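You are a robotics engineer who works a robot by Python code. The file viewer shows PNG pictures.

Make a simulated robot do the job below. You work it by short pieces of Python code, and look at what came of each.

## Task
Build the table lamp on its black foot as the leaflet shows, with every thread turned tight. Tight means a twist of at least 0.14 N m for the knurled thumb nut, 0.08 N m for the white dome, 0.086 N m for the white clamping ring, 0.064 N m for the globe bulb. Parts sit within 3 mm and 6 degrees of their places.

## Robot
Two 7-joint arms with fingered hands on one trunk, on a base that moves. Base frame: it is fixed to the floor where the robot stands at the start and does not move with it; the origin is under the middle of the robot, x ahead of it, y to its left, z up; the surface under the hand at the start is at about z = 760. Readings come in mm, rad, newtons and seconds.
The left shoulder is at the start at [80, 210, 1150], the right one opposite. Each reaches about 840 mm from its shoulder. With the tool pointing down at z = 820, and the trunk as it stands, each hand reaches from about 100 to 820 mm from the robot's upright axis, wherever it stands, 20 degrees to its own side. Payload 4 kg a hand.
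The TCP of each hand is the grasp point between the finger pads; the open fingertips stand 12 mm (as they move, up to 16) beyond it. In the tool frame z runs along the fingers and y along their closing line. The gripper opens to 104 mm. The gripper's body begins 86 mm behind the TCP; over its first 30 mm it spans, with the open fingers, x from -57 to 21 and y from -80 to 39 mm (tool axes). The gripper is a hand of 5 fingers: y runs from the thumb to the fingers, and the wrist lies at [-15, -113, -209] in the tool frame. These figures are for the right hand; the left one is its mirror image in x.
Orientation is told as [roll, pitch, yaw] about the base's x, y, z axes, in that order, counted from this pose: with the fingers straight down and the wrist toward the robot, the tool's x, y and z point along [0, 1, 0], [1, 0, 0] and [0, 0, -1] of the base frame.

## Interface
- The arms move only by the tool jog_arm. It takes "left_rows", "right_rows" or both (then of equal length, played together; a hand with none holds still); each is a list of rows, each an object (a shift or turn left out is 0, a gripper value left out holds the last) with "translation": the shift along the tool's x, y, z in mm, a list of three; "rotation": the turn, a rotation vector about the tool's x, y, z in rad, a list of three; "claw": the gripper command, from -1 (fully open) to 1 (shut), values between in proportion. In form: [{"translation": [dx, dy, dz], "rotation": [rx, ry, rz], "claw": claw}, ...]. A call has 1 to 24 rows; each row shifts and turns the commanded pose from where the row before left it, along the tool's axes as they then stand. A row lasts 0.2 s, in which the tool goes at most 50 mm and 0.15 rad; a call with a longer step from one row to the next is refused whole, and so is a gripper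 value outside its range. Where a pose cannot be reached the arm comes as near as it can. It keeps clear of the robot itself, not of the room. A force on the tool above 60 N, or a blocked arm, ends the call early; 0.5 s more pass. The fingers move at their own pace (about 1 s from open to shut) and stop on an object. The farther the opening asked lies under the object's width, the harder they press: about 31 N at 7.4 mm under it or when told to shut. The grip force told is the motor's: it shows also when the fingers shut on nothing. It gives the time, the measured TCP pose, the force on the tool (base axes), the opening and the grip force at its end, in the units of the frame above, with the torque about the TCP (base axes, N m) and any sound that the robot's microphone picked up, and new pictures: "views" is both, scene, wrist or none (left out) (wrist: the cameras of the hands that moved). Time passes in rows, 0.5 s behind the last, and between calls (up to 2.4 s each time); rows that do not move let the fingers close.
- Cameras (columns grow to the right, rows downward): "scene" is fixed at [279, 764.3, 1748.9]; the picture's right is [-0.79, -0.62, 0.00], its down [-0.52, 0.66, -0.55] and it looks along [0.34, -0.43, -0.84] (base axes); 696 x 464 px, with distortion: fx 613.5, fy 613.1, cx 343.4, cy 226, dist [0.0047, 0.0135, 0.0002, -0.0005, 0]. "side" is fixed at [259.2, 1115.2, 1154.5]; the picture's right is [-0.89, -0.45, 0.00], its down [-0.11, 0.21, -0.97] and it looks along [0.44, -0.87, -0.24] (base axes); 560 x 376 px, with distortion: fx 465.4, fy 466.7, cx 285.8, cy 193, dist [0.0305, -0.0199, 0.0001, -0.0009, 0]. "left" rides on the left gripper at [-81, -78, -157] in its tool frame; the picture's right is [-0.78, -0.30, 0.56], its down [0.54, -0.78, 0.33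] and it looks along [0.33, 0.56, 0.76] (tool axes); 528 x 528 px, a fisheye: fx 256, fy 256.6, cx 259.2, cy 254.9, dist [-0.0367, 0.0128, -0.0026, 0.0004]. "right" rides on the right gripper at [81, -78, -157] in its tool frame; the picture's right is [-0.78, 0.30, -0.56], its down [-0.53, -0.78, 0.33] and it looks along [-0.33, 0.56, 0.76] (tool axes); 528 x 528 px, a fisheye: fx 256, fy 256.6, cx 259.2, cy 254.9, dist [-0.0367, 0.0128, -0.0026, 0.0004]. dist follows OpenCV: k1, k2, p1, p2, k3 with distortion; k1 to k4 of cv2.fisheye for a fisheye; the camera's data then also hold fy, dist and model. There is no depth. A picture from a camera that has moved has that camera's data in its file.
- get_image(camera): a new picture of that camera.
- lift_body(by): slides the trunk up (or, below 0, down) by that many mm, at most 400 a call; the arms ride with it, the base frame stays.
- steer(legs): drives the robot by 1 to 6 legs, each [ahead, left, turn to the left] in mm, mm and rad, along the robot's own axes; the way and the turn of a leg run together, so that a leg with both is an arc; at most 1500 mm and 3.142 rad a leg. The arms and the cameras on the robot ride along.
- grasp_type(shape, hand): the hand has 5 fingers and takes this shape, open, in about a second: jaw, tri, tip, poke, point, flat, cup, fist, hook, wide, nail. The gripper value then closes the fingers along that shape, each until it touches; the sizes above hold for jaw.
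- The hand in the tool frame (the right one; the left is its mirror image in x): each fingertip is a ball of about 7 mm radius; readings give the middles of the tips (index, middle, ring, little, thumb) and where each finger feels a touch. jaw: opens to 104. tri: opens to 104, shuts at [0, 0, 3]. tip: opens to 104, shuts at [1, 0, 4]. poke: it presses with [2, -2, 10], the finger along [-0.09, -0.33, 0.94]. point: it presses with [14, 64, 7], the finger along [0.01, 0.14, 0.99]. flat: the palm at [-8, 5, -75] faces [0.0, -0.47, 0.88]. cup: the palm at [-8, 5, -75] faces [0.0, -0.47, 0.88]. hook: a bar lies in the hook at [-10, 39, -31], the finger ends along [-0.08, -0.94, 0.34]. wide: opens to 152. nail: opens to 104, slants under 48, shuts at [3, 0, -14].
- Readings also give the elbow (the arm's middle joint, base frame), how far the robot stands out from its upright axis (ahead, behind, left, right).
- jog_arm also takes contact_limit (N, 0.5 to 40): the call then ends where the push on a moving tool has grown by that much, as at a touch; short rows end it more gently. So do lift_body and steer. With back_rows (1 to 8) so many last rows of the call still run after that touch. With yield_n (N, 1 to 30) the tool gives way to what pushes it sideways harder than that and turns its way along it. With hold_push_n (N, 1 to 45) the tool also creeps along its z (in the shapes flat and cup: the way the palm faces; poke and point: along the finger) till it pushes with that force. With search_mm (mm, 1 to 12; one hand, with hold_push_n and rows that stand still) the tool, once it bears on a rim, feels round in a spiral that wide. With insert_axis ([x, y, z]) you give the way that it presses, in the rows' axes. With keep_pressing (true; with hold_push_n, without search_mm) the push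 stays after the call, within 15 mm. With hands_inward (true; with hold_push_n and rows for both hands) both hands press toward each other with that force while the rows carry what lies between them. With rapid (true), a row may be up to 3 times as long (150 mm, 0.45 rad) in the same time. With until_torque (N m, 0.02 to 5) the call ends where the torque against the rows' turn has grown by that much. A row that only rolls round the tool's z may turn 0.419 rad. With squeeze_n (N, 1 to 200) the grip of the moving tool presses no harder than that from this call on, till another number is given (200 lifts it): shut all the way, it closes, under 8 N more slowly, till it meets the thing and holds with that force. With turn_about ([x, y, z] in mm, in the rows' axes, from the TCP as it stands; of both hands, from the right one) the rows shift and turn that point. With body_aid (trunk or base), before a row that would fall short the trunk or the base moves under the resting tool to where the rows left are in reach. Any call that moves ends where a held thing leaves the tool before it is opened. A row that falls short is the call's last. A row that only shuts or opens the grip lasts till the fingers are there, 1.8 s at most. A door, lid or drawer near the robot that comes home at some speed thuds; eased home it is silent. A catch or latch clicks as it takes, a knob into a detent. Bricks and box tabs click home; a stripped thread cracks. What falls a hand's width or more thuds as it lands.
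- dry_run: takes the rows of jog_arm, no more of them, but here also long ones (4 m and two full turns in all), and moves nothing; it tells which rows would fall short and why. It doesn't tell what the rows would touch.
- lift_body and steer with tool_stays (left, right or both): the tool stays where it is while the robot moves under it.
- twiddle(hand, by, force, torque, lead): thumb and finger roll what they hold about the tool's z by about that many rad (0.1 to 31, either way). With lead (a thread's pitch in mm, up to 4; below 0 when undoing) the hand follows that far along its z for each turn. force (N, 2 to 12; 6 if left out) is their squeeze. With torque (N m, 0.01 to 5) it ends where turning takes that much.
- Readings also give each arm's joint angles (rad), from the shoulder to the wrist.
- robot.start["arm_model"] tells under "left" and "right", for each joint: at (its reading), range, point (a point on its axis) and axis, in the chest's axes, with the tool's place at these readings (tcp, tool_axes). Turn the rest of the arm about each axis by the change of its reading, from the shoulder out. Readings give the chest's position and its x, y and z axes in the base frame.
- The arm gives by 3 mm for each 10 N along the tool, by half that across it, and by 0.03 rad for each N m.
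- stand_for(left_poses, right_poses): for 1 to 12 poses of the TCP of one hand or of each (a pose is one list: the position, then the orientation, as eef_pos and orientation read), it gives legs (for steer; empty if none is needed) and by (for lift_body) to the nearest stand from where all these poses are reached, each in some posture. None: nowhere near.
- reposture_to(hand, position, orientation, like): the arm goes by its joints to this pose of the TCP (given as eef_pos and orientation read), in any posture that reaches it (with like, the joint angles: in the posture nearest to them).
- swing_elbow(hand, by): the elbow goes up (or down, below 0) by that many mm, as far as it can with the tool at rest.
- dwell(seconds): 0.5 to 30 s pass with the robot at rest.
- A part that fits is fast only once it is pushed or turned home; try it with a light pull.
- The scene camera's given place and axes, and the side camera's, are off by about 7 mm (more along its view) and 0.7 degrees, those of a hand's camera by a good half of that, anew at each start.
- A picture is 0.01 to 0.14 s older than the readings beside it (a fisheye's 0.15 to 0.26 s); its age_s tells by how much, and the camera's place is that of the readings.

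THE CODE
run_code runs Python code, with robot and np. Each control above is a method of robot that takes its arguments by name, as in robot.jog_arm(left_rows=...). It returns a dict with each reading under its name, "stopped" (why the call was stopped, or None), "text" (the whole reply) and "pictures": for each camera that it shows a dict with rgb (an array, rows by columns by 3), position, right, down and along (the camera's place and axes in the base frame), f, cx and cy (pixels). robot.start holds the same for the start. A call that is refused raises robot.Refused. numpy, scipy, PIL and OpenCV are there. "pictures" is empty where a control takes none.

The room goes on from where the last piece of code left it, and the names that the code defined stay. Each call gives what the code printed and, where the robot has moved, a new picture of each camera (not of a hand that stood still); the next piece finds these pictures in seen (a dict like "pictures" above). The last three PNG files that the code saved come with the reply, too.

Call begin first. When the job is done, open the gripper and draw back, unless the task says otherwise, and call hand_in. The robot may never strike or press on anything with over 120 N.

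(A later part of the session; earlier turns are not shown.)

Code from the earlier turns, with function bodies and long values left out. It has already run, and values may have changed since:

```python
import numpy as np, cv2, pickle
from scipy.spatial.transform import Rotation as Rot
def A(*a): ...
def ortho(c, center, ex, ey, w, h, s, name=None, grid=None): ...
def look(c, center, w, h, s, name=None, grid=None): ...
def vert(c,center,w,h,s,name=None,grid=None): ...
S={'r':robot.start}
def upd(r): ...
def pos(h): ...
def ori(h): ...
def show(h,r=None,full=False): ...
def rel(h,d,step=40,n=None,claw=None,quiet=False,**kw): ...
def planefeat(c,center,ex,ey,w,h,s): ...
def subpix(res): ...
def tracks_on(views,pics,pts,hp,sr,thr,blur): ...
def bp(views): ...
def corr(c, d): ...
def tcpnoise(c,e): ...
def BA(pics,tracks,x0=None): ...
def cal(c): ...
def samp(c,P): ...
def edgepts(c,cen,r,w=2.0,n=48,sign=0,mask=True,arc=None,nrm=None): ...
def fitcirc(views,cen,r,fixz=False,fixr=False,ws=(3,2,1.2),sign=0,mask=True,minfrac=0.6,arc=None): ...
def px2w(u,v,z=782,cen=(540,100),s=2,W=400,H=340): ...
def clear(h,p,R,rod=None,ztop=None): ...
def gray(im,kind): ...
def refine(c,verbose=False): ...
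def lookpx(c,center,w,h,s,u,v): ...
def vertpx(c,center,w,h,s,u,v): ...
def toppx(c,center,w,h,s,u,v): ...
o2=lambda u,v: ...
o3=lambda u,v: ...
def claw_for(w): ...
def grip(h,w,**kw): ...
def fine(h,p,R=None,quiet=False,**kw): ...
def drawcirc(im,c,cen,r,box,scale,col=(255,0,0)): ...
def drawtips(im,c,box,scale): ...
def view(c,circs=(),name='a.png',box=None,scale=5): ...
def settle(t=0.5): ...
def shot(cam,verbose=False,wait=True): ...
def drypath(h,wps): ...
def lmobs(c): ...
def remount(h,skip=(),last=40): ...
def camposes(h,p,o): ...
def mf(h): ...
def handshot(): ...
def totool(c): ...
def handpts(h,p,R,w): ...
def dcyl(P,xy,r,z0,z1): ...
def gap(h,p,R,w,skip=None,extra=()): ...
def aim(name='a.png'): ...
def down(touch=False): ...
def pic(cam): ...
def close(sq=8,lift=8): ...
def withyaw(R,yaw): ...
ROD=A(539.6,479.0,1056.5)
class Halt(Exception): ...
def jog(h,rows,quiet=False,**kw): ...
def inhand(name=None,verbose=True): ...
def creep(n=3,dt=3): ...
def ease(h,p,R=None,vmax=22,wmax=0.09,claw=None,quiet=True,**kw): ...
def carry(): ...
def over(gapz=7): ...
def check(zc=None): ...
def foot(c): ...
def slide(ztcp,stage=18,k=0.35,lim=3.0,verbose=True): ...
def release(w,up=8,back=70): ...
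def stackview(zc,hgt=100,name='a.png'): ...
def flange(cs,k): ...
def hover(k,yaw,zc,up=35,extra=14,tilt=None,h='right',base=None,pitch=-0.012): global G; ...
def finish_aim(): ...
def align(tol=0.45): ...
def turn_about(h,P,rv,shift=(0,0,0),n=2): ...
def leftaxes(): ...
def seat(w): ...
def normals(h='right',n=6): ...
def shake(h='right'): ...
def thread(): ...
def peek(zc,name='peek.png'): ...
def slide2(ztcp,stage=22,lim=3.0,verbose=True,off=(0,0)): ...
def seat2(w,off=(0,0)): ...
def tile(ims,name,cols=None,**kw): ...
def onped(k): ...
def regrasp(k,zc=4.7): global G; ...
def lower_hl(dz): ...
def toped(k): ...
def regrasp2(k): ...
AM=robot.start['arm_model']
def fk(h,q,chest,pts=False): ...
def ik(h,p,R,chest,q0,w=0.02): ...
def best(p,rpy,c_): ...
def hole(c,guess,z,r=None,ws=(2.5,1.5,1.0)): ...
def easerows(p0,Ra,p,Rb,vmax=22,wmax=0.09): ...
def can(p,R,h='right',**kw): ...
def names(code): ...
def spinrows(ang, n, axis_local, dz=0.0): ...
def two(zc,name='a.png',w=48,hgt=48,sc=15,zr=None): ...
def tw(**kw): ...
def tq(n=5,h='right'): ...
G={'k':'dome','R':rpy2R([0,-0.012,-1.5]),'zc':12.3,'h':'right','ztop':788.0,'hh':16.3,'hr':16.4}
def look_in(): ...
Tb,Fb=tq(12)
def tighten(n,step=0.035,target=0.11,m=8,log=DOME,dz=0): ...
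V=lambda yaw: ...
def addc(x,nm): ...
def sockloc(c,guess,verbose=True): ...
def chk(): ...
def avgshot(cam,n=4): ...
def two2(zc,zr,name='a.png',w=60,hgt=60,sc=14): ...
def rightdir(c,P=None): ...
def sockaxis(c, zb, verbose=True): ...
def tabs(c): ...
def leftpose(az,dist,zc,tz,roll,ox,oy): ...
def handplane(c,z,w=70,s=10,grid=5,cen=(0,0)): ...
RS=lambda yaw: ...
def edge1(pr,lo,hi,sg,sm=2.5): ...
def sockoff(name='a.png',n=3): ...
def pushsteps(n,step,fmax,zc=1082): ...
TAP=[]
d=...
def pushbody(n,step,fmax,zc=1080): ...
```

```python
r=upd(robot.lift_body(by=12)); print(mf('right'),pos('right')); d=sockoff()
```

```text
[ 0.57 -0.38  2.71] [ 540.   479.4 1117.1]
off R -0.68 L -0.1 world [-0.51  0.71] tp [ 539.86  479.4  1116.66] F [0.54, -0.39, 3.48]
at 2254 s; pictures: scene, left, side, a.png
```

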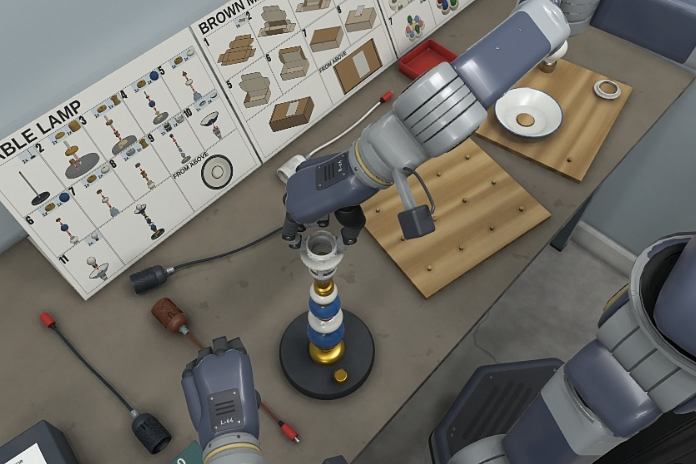

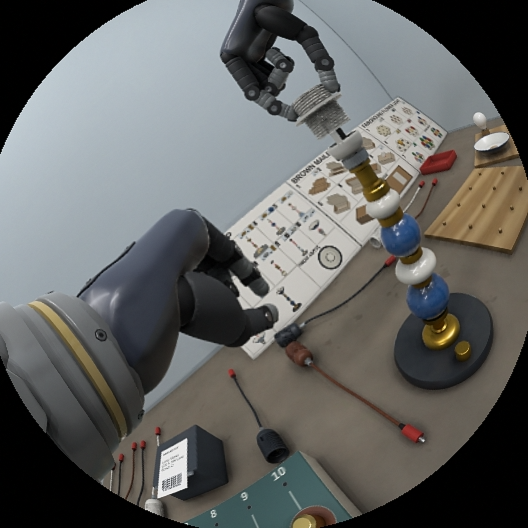

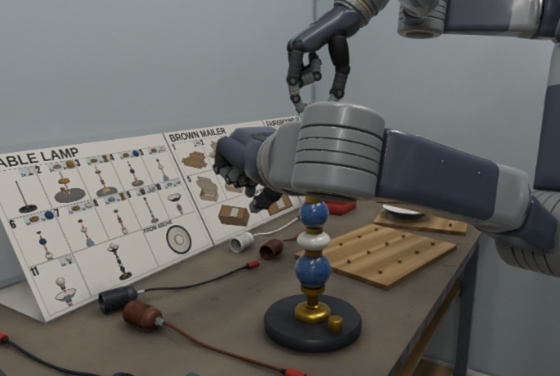

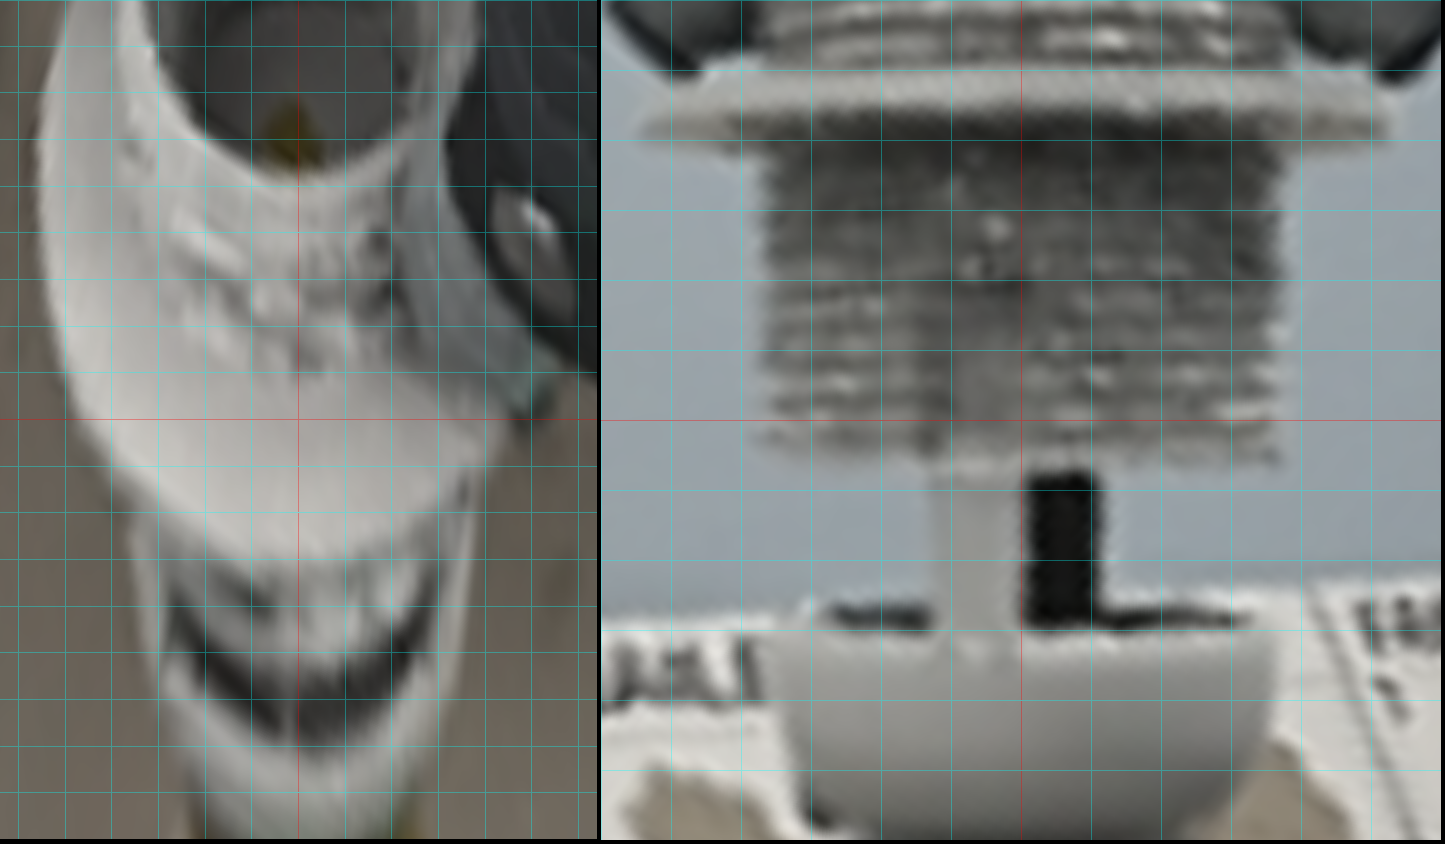

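```python
RSOCK=ori('right').copy()
rel('right',[0,0,30],step=5,quiet=True); chk()
Rv=RSOCK@Rot.from_rotvec([0,0.7,0]).as_matrix(); print(Rv[:,2])
p=A(535,530,1135); print(can(p,Rv))
P,Rr=handpts('right',p,Rv,36); PL,RL=handpts('left',pos('left'),ori('left'),8)
print('to left hand',(np.linalg.norm(P[:,None]-PL[None],axis=2)-Rr[:,None]-RL[None]).min(),'socket bottom',p+Rv[:,2]*41,'to left',(np.linalg.norm(PL-(p+Rv[:,2]*25),axis=1)-RL).min()-35)
print('to lamp top',(dcyl(P,ROD[:2],20,700,1078)-Rr).min(), 'cam',p+Rv@A(81,-78,-157))
```

```text
[ 539.9  479.9 1143.7] [0.009, -0.019, 0.719] open 30.7 17.5
[-0.415  0.502 -0.759]
every row is in reach
to left hand 83.82575413264986 socket bottom [ 517.975  550.571 1103.888] to left 53.04282886998524
to lamp top 51.057160583682304 cam [ 500.139  445.564 1305.145]
at 2255 s; pictures: scene, right, side
```

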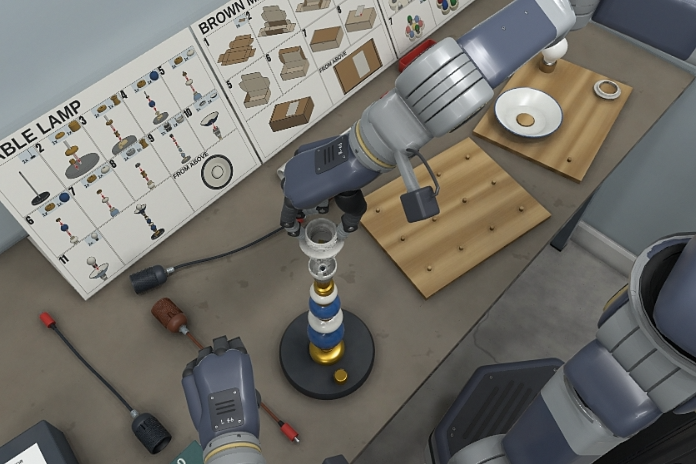

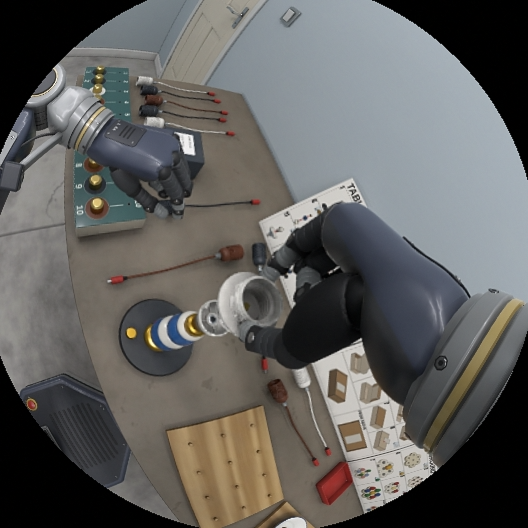

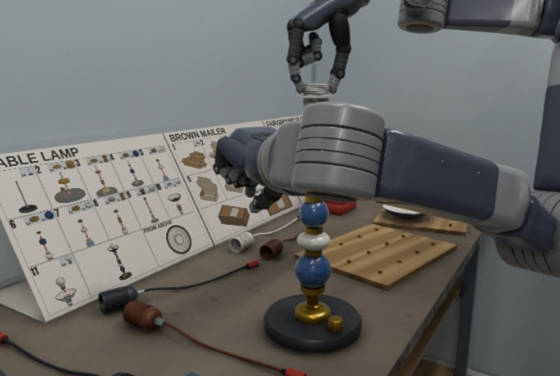

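```python
ease('right',[530,535,1143],Rv,vmax=12,wmax=0.07); chk()
Rv2=RSOCK@Rot.from_rotvec([0,1.05,0]).as_matrix(); print(can([500,565,1135],Rv2))
U1=avgshot('left',8); cen=pos('right')+ori('right')[:,2]*36
look(U1,cen,70,70,18,'a.png');
```

```text
[ 529.4  535.2 1143.9] [0.707, -0.021, 0.715] open 30.7 17.5
every row is in reach
at 2259 s; pictures: scene, right, side, a.png
```

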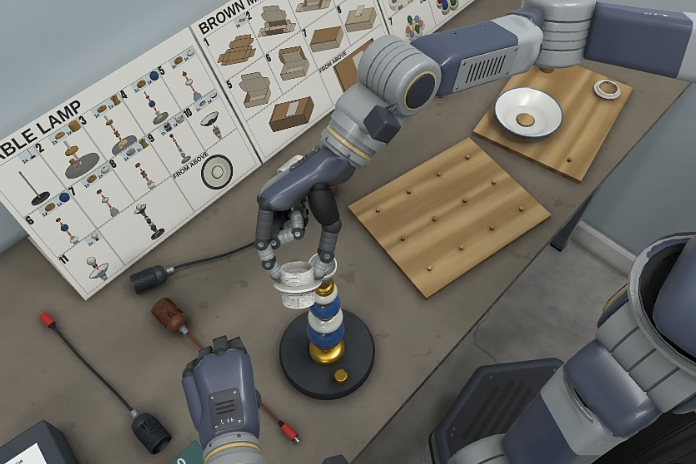

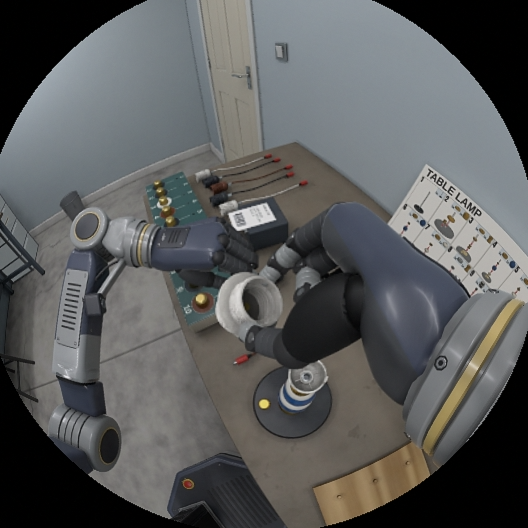

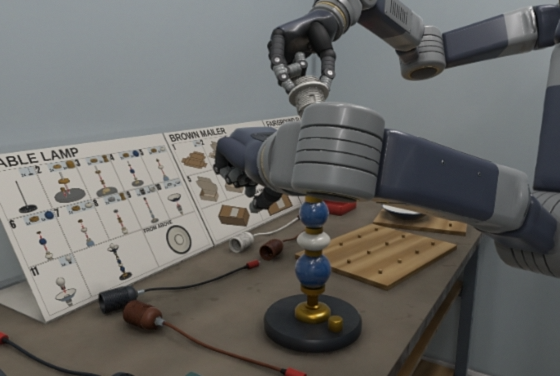

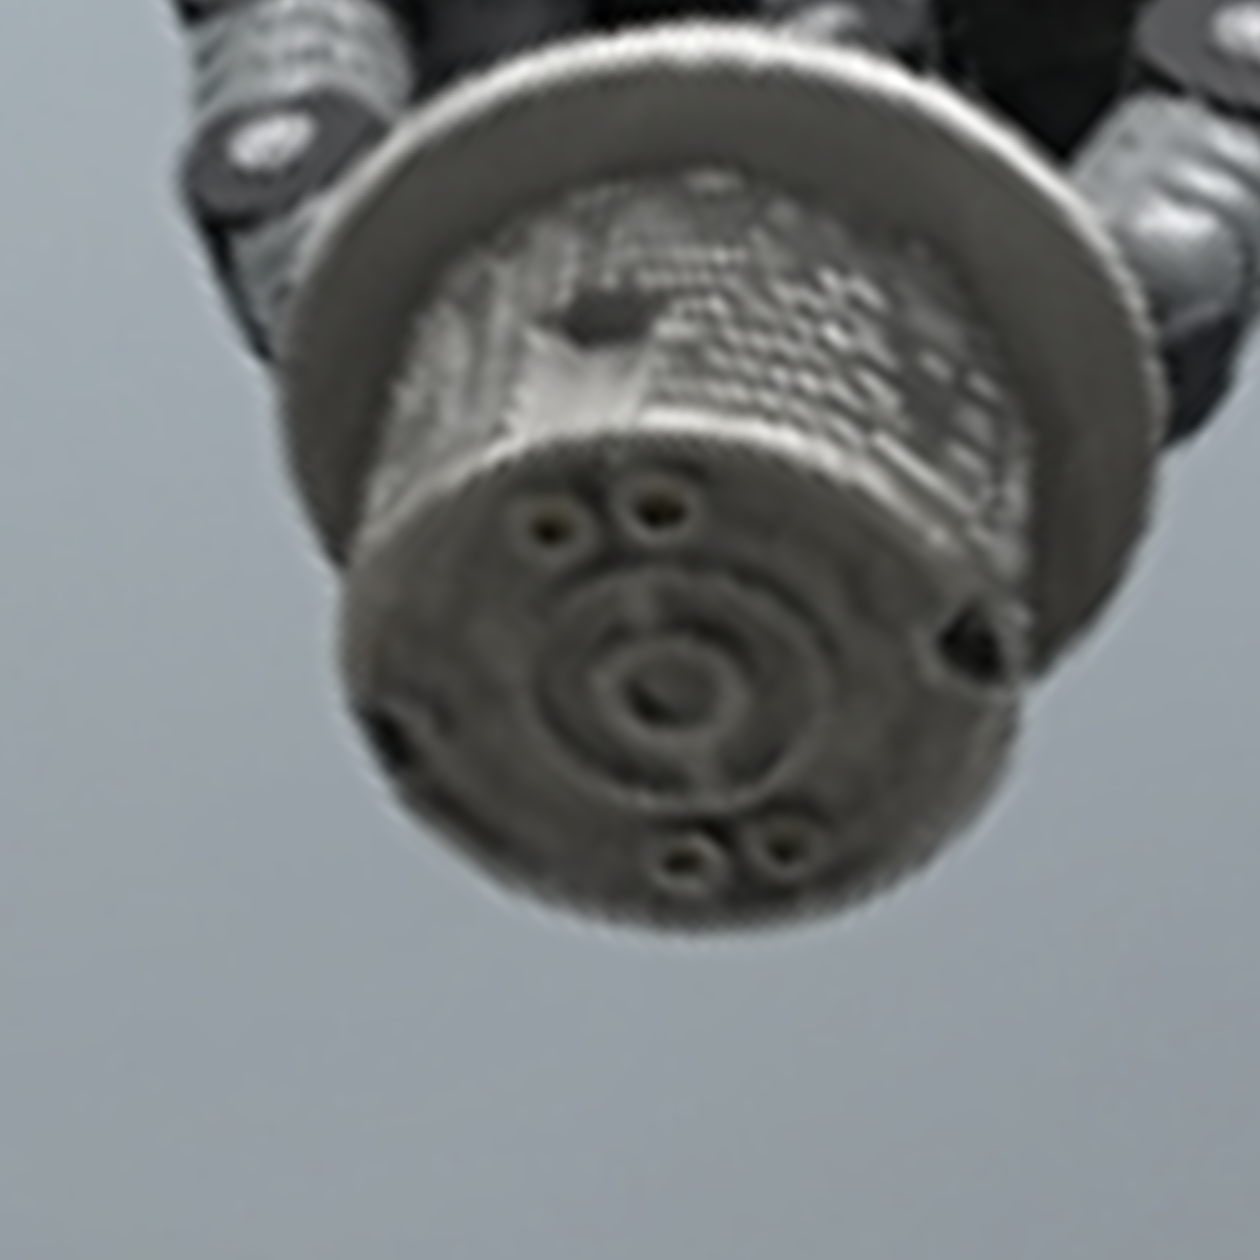

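```python
p=A(505,560,1138); P,Rr=handpts('right',p,Rv2,36)
print('to left hand',(np.linalg.norm(P[:,None]-PL[None],axis=2)-Rr[:,None]-RL[None]).min(),'socket to left',(np.linalg.norm(PL-(p+Rv2[:,2]*25),axis=1)-RL).min()-35,'lamp',(dcyl(P,ROD[:2],20,700,1078)-Rr).min())
ease('right',p,Rv2,vmax=10,wmax=0.06); chk()
U2=avgshot('left',10); cr=shot('right'); R=ori('right'); cen=pos('right')+R@A(0,-0.5,40.3)
def stretch(im,lo,hi): return np.clip((np.asarray(im).astype(float)-lo)*255/(hi-lo),0,255)
i1=stretch(ortho(U2,cen,-R[:,1],-R[:,0],56,56,17),20,150)
R1_=Rv; i2=stretch(ortho(U1,A(529.4,535.2,1143.9)+R1_@A(0,-0.5,40.3),-R1_[:,1],-R1_[:,0],56,56,17),20,150)
tile([i1,i2],'a.png');
```

```text
to left hand 56.42206076803835 socket to left 32.056731243931736 lamp 44.68313628026264
[ 507.1  559.3 1139.2] [1.057, -0.027, 0.716] open 30.7 18.0
at 2262 s; pictures: scene, right, side, a.png
```

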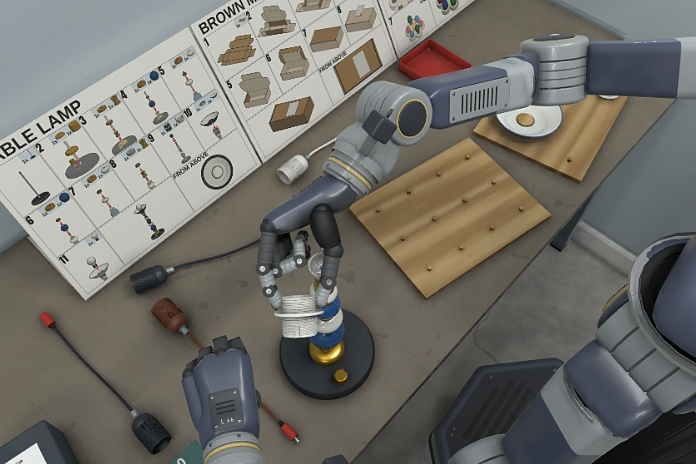

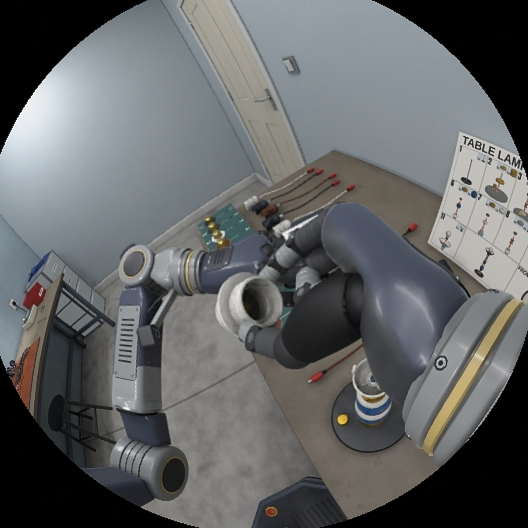

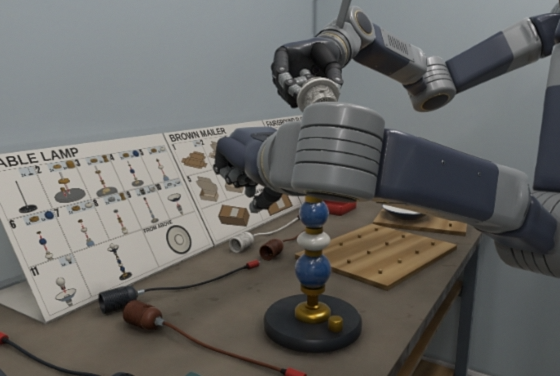

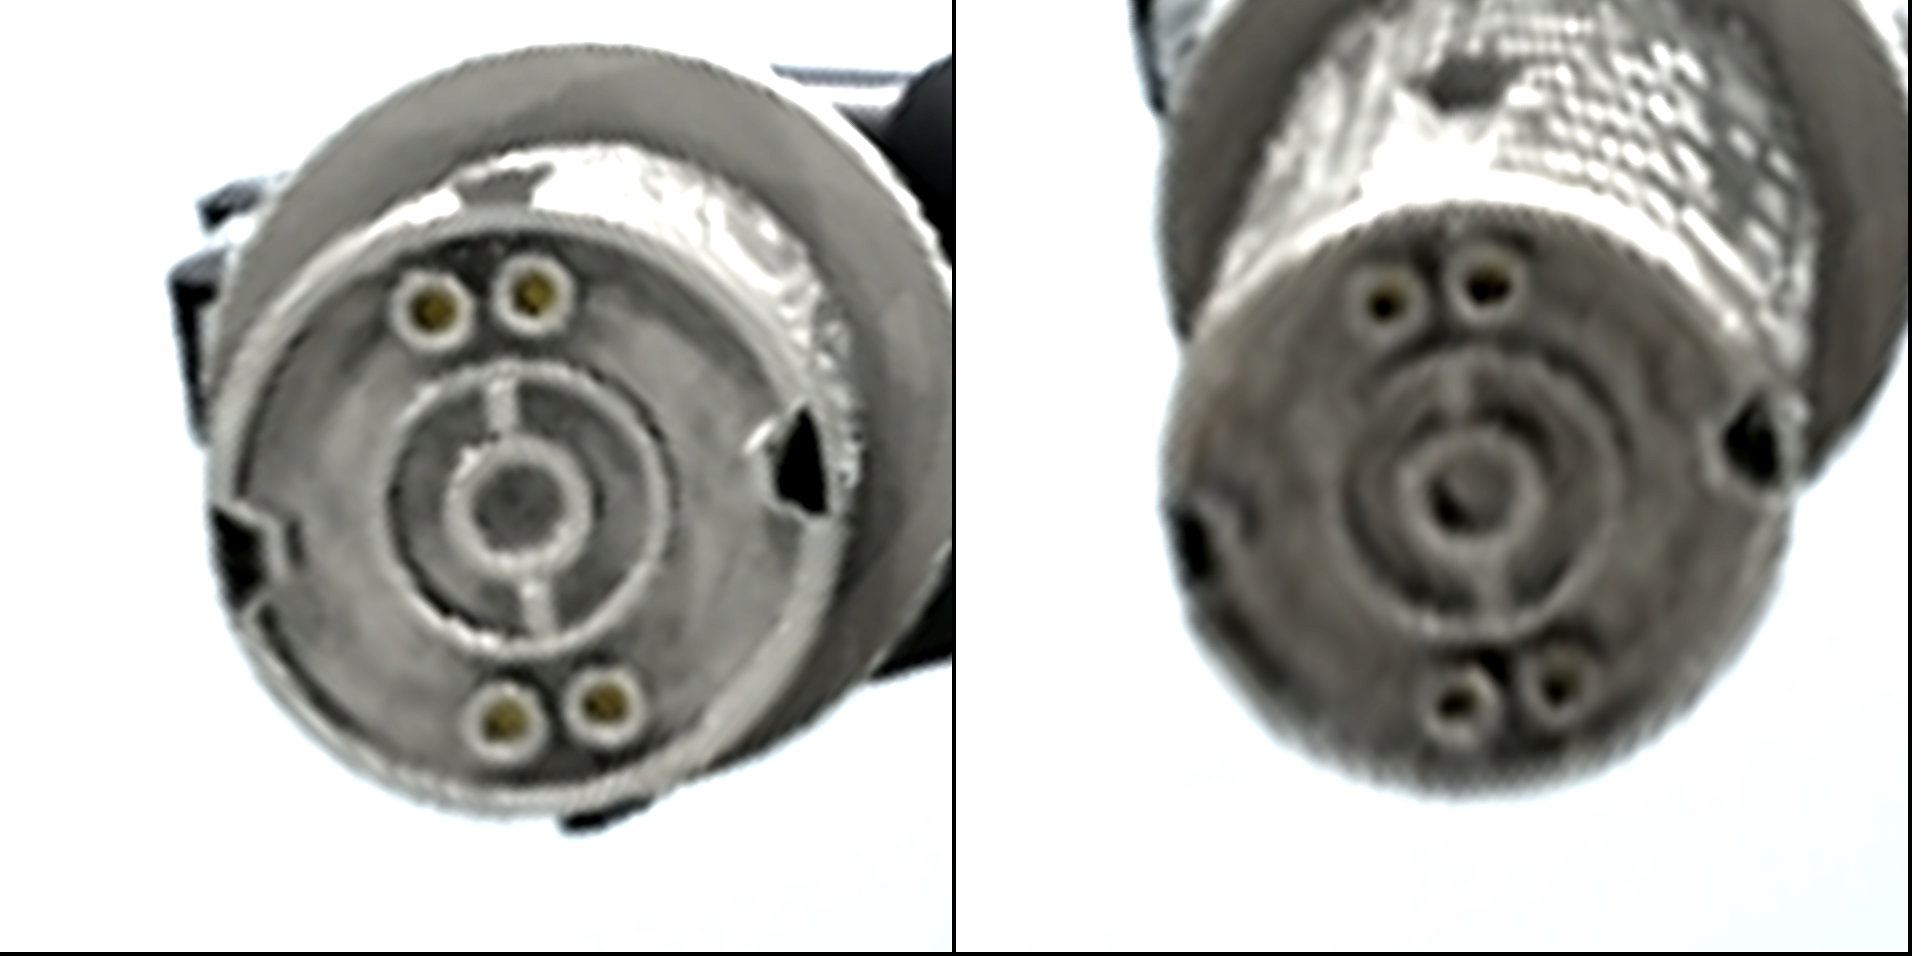

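```python
ease('right',[530,535,1146],Rv,vmax=10,wmax=0.06); ease('right',[540,479,1146],RSOCK,vmax=12,wmax=0.07); chk(); show('right')
Rz=lambda a: Rot.from_rotvec([0,0,a]).as_matrix()
for a in (1.45,1.567,1.65,1.75,-1.35,-1.574):
    print(a,can([540,479,1125],Rz(a)@RSOCK), '|',can([540,479,1103],Rz(a)@RSOCK))
chest=np.array(S['r']['chest position']); qR=np.array(S['r']['right_joint angles']); print(chest,qR,np.array(AM['right']['range']).T)
for dx,dy,dz in ((0,0,0),(0,-60,0),(0,-120,0),(0,0,60),(0,0,120),(0,-60,60),(0,0,-60)):
    q,e,mg,j=ik('right',A(540,479,1110),Rz(1.567)@RSOCK,chest+A(dx,dy,dz),qR); print((dx,dy,dz),q.round(2),round(e,1),round(mg,2),j,fk('right',q,chest+A(dx,dy,dz),True)[2][[3,5]].round().tolist())
```

```text
[ 541.5  479.1 1144.5] [0.006, -0.022, 0.712] open 30.7 18.3
right t 2268.4 pos [541.5, 479.1, 1144.5] rpy [0.006, -0.022, 0.712] F [0.0, -0.5, -0.2] T [-0.02, 0.01, -0.01] open 30.7 grip 18.3 stop None
    {'right_touch': [[-0.7, 17.9, 4.1], None, None, None, [-0.2, -20.9, 2.9]], "right joints allow a turn about the tool's z of": [1.222, -1.571]}
1.45 every row is in reach | every row is in reach
1.567 every row is in reach | every row is in reach
1.65 every row is in reach | every row is in reach
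1.75 right hand would fall short: row 21 (row 21: joint 4 at its end (1 is at the shoulder); short by 2.0 mm and 0.052 rad; no clear posture reaches the la | right hand would fall short: row 21 (row 21: joint 4 at its end (1 is at the shoulder); short by 1.0 mm and 0.052 rad; no clear posture reaches the la
-1.35 every row is in reach | every row is in reach
-1.574 right hand would fall short: row 21 (row 21: joint 4 at its end (1 is at the shoulder); short by 1.0 mm and 0.052 rad; no clear posture reaches the la | every row is in reach
[ 108.4  214.9 1263.6] [-0.361  1.688 -1.41   1.168  1.122 -1.306  0.859] [[-1.867 -1.152 -2.566  0.035 -2.862 -2.007 -3.002]
 [ 1.867  2.164  2.566  2.566  2.862  2.007  3.002]]
(0, 0, 0) [-0.71  1.63 -0.73  0.07  1.4  -1.64 -1.46] 0.1 0.04 4 [[423.0, 188.0, 1267.0], [630.0, 401.0, 1317.0]]
(0, -60, 0) [-0.79  1.64 -0.78  0.03  1.44 -1.53 -1.44] 31.8 0.0 4 [[408.0, 146.0, 1271.0], [602.0, 371.0, 1314.0]]
(0, -120, 0) [-0.85  1.63 -0.85  0.03  1.52 -1.41 -1.4 ] 66.4 0.0 4 [[396.0, 98.0, 1270.0], [575.0, 337.0, 1310.0]]
(0, 0, 60) [-0.68  1.51 -0.78  0.14  1.45 -1.57 -1.49] 0.1 0.1 4 [[427.0, 181.0, 1291.0], [630.0, 401.0, 1317.0]]
(0, 0, 120) [-0.72  1.44 -0.68  0.03  1.35 -1.48 -1.6 ] 0.4 0.0 4 [[417.0, 188.0, 1331.0], [630.0, 400.0, 1317.0]]
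(0, -60, 60) [-0.79  1.54 -0.77  0.03  1.44 -1.46 -1.5 ] 30.0 0.0 4 [[407.0, 146.0, 1302.0], [603.0, 373.0, 1317.0]]
(0, 0, -60) [-0.72  1.74 -0.7   0.03  1.38 -1.71 -1.42] 5.8 0.0 4 [[419.0, 190.0, 1241.0], [625.0, 396.0, 1316.0]]
at 2268 s; pictures: scene, right, side
```

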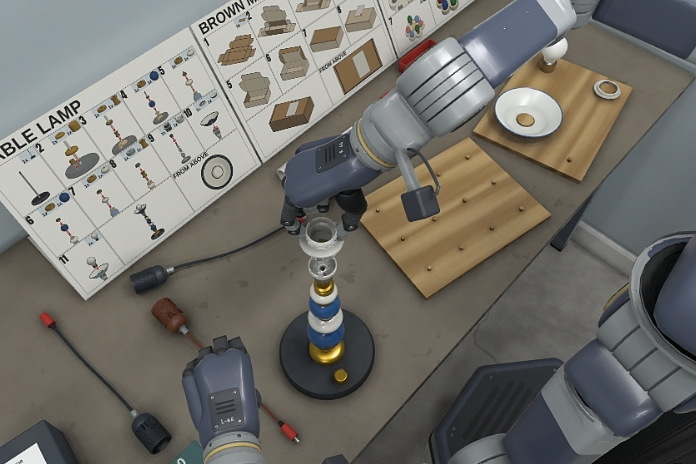

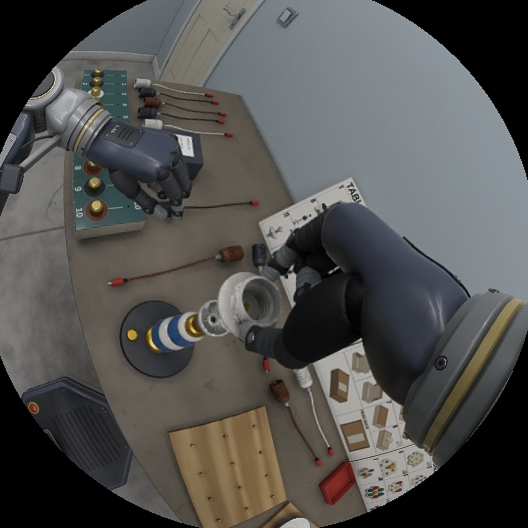

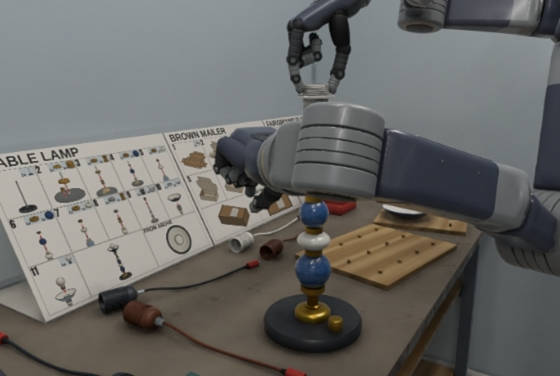

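```python
qL=np.array(S['r']['left_joint angles'])
for dy in (80,120,160):
    for a in (-1.574,1.567):
        q,e,mg,j=ik('right',A(540,479,1110),Rz(a)@RSOCK,chest+A(0,dy,0),qR); print(dy,a,q.round(2),round(e,1),round(mg,2),j,fk('right',q,chest+A(0,dy,0),True)[2][[3,5]].round().tolist())
    q,e,mg,j=ik('left',pos('left'),ori('left'),chest+A(0,dy,0),qL); print('   left',q.round(2),round(e,1),round(mg,2),j,fk('left',q,chest+A(0,dy,0),True)[2][[3,5]].round().tolist())
print({k:v for k,v in S['r'].items() if 'stand' in k or 'base' in k or 'heading' in k})
```

```text
80 -1.574 [-0.71  1.78 -1.86  0.74  1.38 -1.95  2.17] 0.0 0.06 6 [[420.0, 258.0, 1332.0], [450.0, 557.0, 1317.0]]
80 1.567 [-0.3   1.5  -1.11  0.71  1.82 -1.63 -1.23] 0.0 0.38 6 [[477.0, 155.0, 1236.0], [630.0, 401.0, 1317.0]]
   left [ 1.13  0.29 -0.26  1.65  1.41 -1.59 -1.2 ] 0.0 0.42 6 [[211.0, 568.0, 972.0], [391.0, 773.0, 1097.0]]
120 -1.574 [-0.56  1.84 -1.88  0.98  1.46 -1.93  2.26] 0.0 0.08 6 [[440.0, 259.0, 1351.0], [450.0, 557.0, 1317.0]]
120 1.567 [-0.16  1.49 -1.16  0.88  1.88 -1.63 -1.2 ] 0.0 0.38 6 [[484.0, 152.0, 1232.0], [630.0, 401.0, 1317.0]]
   left [ 1.03  0.19 -0.22  1.77  1.36 -1.55 -1.17] 0.0 0.46 6 [[203.0, 579.0, 966.0], [391.0, 773.0, 1097.0]]
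160 -1.574 [-0.42  1.88 -1.86  1.18  1.49 -1.92  2.32] 0.0 0.09 6 [[453.0, 260.0, 1362.0], [450.0, 557.0, 1317.0]]
160 1.567 [-0.02  1.49 -1.19  1.01  1.94 -1.63 -1.19] 0.0 0.38 6 [[485.0, 152.0, 1231.0], [630.0, 401.0, 1317.0]]
   left [ 0.92  0.1  -0.18  1.87  1.3  -1.48 -1.15] 0.0 0.52 6 [[190.0, 594.0, 964.0], [391.0, 773.0, 1097.0]]
{'robot x, y, heading': [103.4, 211.4, 0.004], 'stands out': [494.0, 270.0, 616.0, 291.0]}
at 2268 s; pictures: none, as the robot has not moved
```

```python
r=upd(robot.steer(legs=[[0,100,0]],tool_stays='both')); print(r['stopped'],r['robot x, y, heading'],r.get('heard')); chk(); show('left')
RQ=Rz(1.567)@RSOCK
ease('right',[540,479,1135],RQ,wmax=0.08); chk(); show('right'); print(S['r']['right_joint angles'],S['r']['right_elbow'])
cr=shot('right',True); cl=shot('left',True)
tile([vert(cr,[ROD[0],ROD[1],1085],80,120,8,grid=5),vert(cl,[ROD[0],ROD[1],1100],70,80,12,grid=5)],'a.png'); print(cr['tp'],rightdir(cr),rightdir(cl))
```

```text
None [107.1, 312.5, 0.01] None
[ 541.5  479.6 1144.4] [0.006, -0.022, 0.712] open 30.7 18.4
left t 2271.2 pos [559.5, 625.8, 1009.0] rpy [0.004, -0.697, -0.652] F [-0.7, 0.0, 0.3] T [-0.01, 0.01, 0.01] open 7.7 grip 0.1 stop None
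    {'right_touch': [[-0.3, 17.9, 3.6], None, None, None, [0.0, -19.8, 2.1]]}
[ 540.1  478.3 1134.1] [0.008, -0.021, 2.281] open 30.7 17.6
right t 2276.4 pos [540.1, 478.3, 1134.1] rpy [0.008, -0.021, 2.281] F [0.0, -1.6, -0.2] T [0.04, -0.01, 0.01] open 30.7 grip 17.6 stop None
    {'right_touch': [[0.2, 17.3, 3.8], None, None, None, [0.2, -20.5, 2.2]], "right joints allow a turn about the tool's z of": [3.142, -0.524]}
[-0.215, 1.543, -1.108, 0.813, 1.866, -1.66, -1.173] [483.8, 151.8, 1244.8]
refine n 22 table 4 e [-0.781 -0.455  0.731 -0.674 -0.621  1.27 ] sd [0.456 0.569 0.604]
refine n 100 table 4 e [ 0.657  1.179 -1.501  0.702  2.065  1.425] sd [0.426 0.191 0.521]
[ 540.266  477.989 1135.158] [ 0.998 -0.058  0.   ] [-0.748 -0.664  0.   ]
at 2277 s; pictures: scene, right, side, a.png
```

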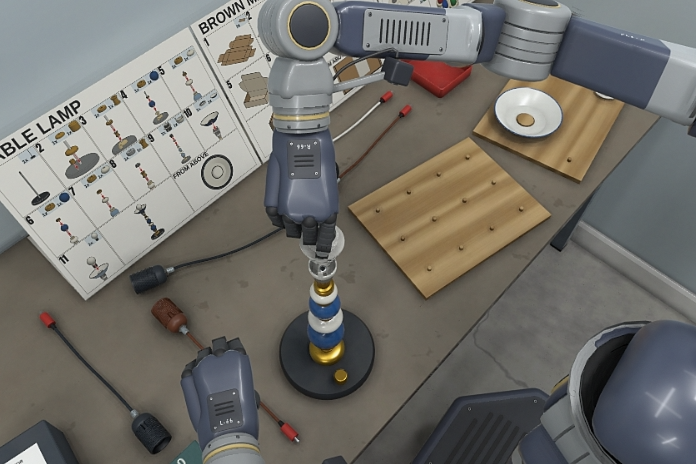

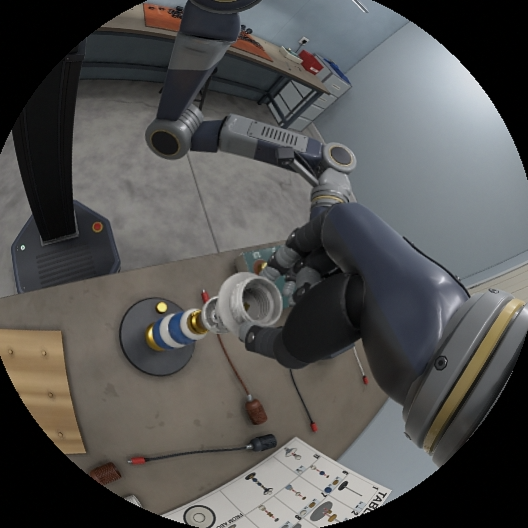

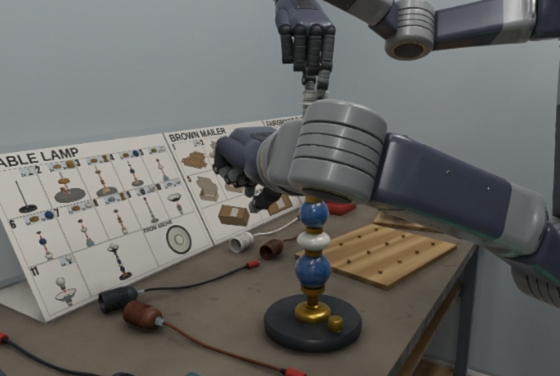

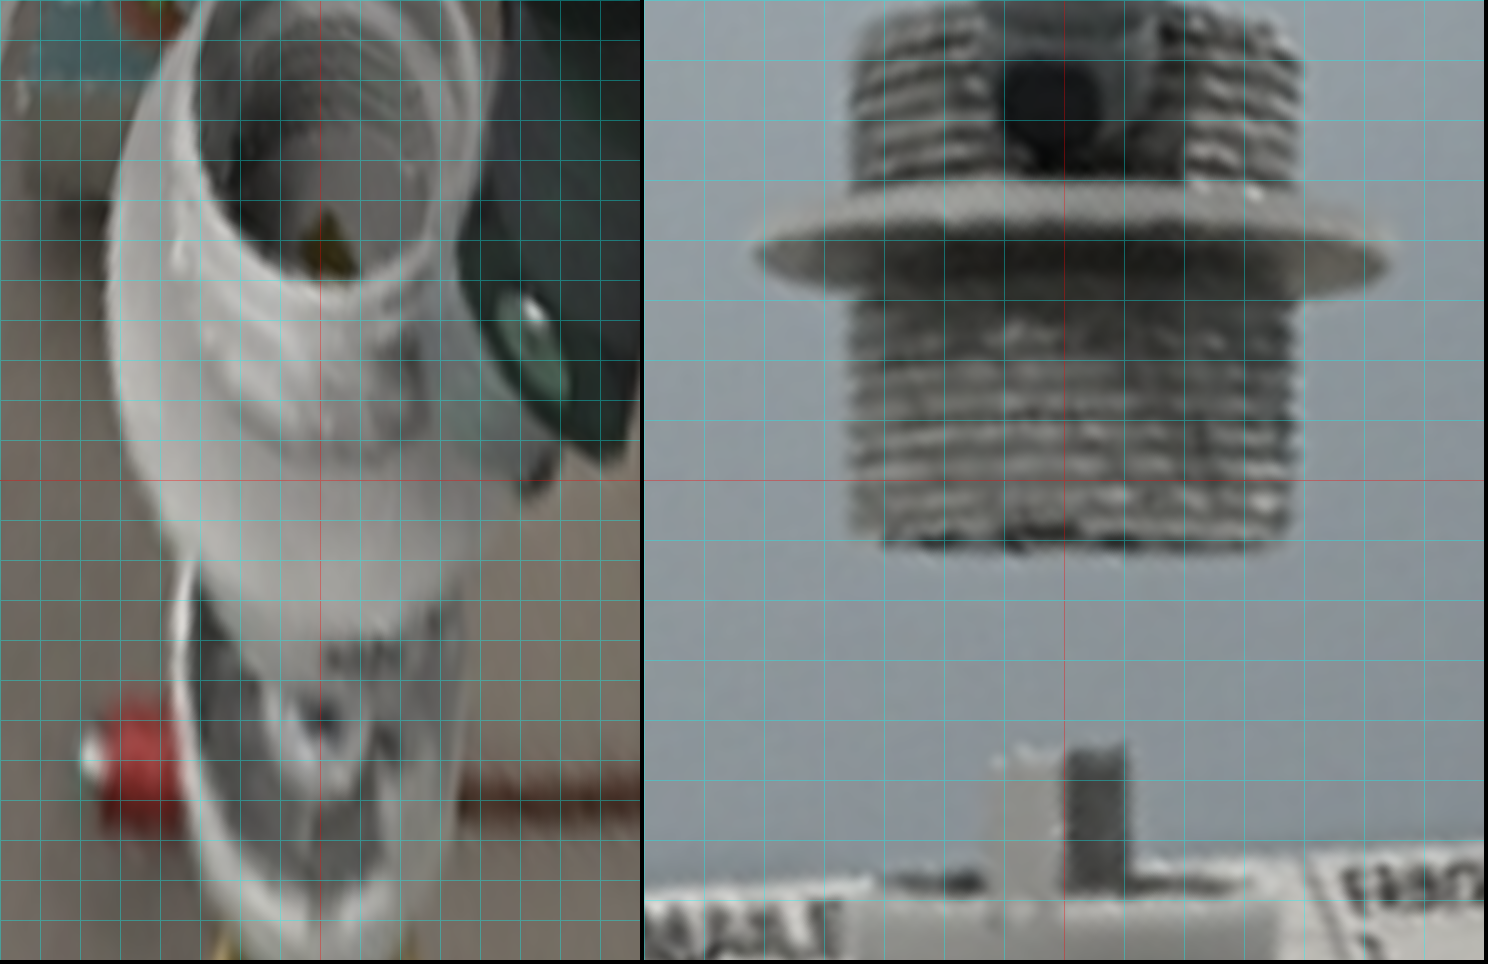

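```python
DR=[-0.3]
def sockoff(name='a.png',n=3):
    cr=avgshot('right',n); cl=avgshot('left',n); G['c']=cr; G['l']=cl; s=10
    zf=cr['tp'][2]-15.5
    im=np.asarray(vert(cr,[ROD[0],ROD[1],zf],70,20,s)).astype(float).mean(2)
    fl=min(edge1(im[a:a+20].mean(0),40,120,1) for a in range(60,150,10))/s-35+27.4
    im=np.asarray(vert(cl,[ROD[0],ROD[1],zf-8],70,8,s)).astype(float).mean(2)[10:70].mean(0)
    sl=(edge1(im,120,220,-1)/s-35, edge1(im,490,590,1)/s-35); tb=tabs(cl)
    oR=fl-DR[0]; oL=np.mean(sl)-(np.mean(tb)-2.93)
    d=np.linalg.solve(np.array([rightdir(cr)[:2],rightdir(cl)[:2]]),[oR,oL])
    print('off R',round(oR,2),'L',round(oL,2),'world',d.round(2),'tp',cr['tp'].round(2),'F',S['r']['right_mean force'])
    if name: tile([vert(cr,[ROD[0],ROD[1],1068],64,90,9.33,grid=5),vert(cl,[ROD[0],ROD[1],1080],60,60,14,grid=5)],name)
    return d
w=0.014*np.cross(rightdir(cl),A(0,0,1)); RQ2=Rot.from_rotvec(w+A(0,0,0.005)).as_matrix()@ori('right')
ease('right',pos('right')+A(0.3,1.0,-15.0),RQ2,vmax=3); chk(); d=sockoff()
for i in range(4):
    if np.linalg.norm(d)<0.45: break
    rel('right',[-d[0]*0.55,-d[1]*0.55,0],n=2,quiet=True); d=sockoff()
```

```text
[ 539.5  480.  1119.2] [0.017, -0.023, 2.288] open 30.7 18.5
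off R 1.64 L -0.48 world [ 1.6  -1.07] tp [ 540.56  479.77 1119.78] F [0.19, 0.22, -0.6]
off R 1.25 L -0.3 world [ 1.21 -0.92] tp [ 540.18  479.83 1120.24] F [0.06, 0.56, -0.51]
off R 0.08 L -0.14 world [0.09 0.11] tp [ 538.93  480.7  1119.67] F [-0.11, -0.14, -0.15]
at 2284 s; pictures: scene, right, side, a.png
```

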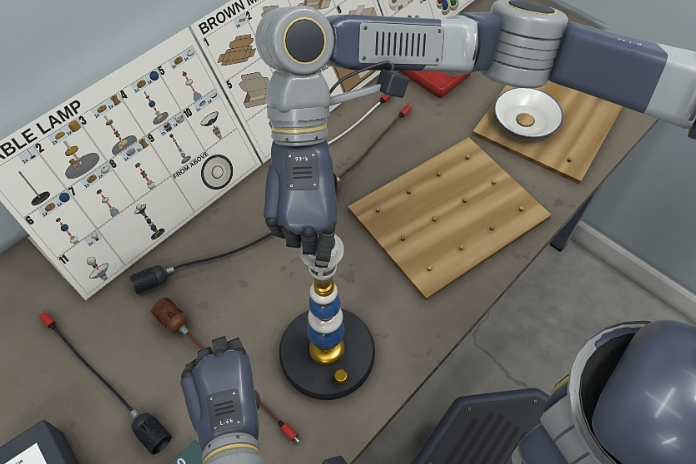

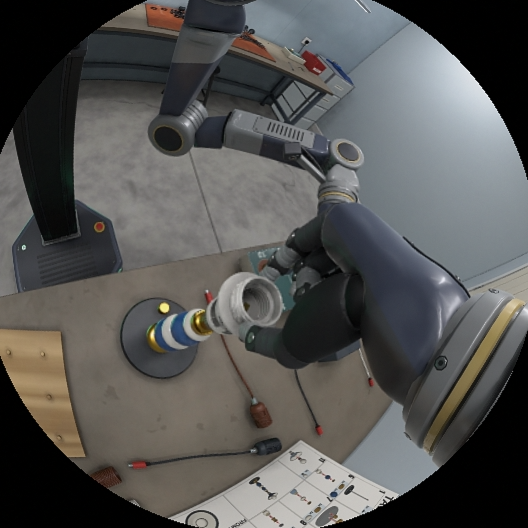

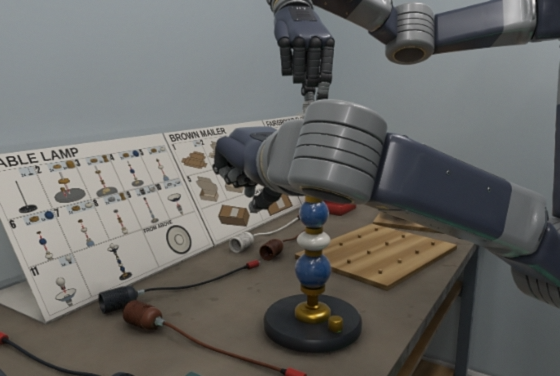

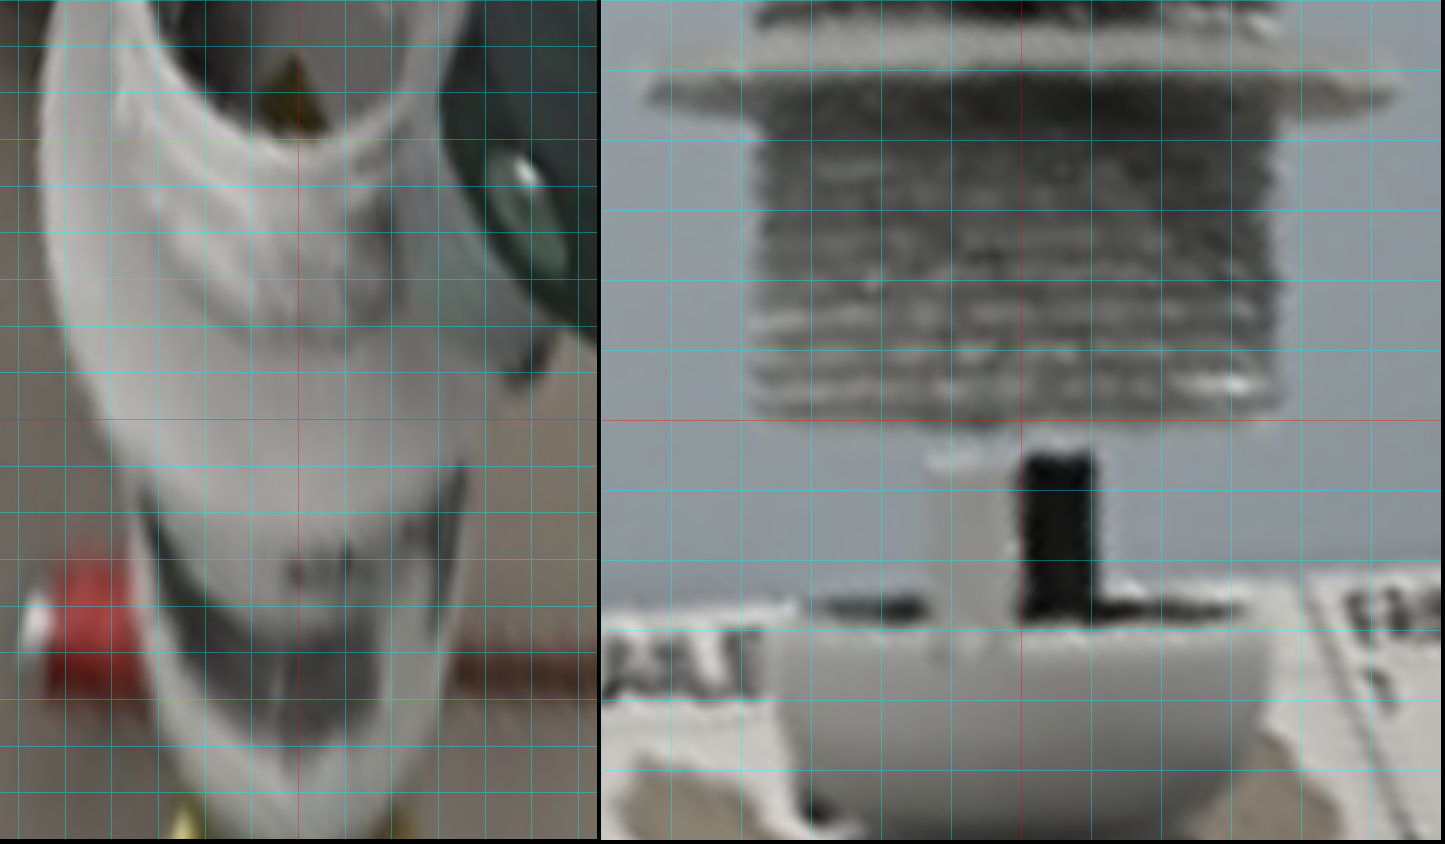

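```python
r=rel('right',[0,0,-8],step=0.7,contact_limit=3,quiet=True); print(r['stopped'],r.get('heard'),pos('right'),mf('right')); d=sockoff()
```

```text
right t 2285.7 pos [538.0, 480.3, 1116.8] rpy [0.018, -0.022, 2.288] F [-0.1, -0.2, -0.2] T [-0.03, -0.01, 0.02] open 30.7 grip 18.4 stop stopped in row 7 (right hand): the force on the tool changed by as much as was asked; the commanded pose now lies on the row's line, as far along as the tool got
    {'right_touch': [[0.1, 17.8, 3.5], None, None, None, [0.1, -20.5, 2.1]], "right joints allow a turn about the tool's z of": [3.316, -0.524], 'stopped in row 7 (right hand)': "the force on the tool changed by as much as was asked; the commanded pose now lies on the row's line, as far along as the tool got"}
stopped in row 7 (right hand): the force on the tool changed by as much as was asked; the commanded pose now lies on the row's line, as far along as the tool got None [ 538.   480.3 1116.8] [ 0.04  0.12 -0.81]
off R -1.08 L 0.89 world [-1.09 -0.11] tp [ 537.94  480.32 1117.1 ] F [0.29, 0.1, 0.1]
at 2287 s; pictures: scene, side, a.png
```

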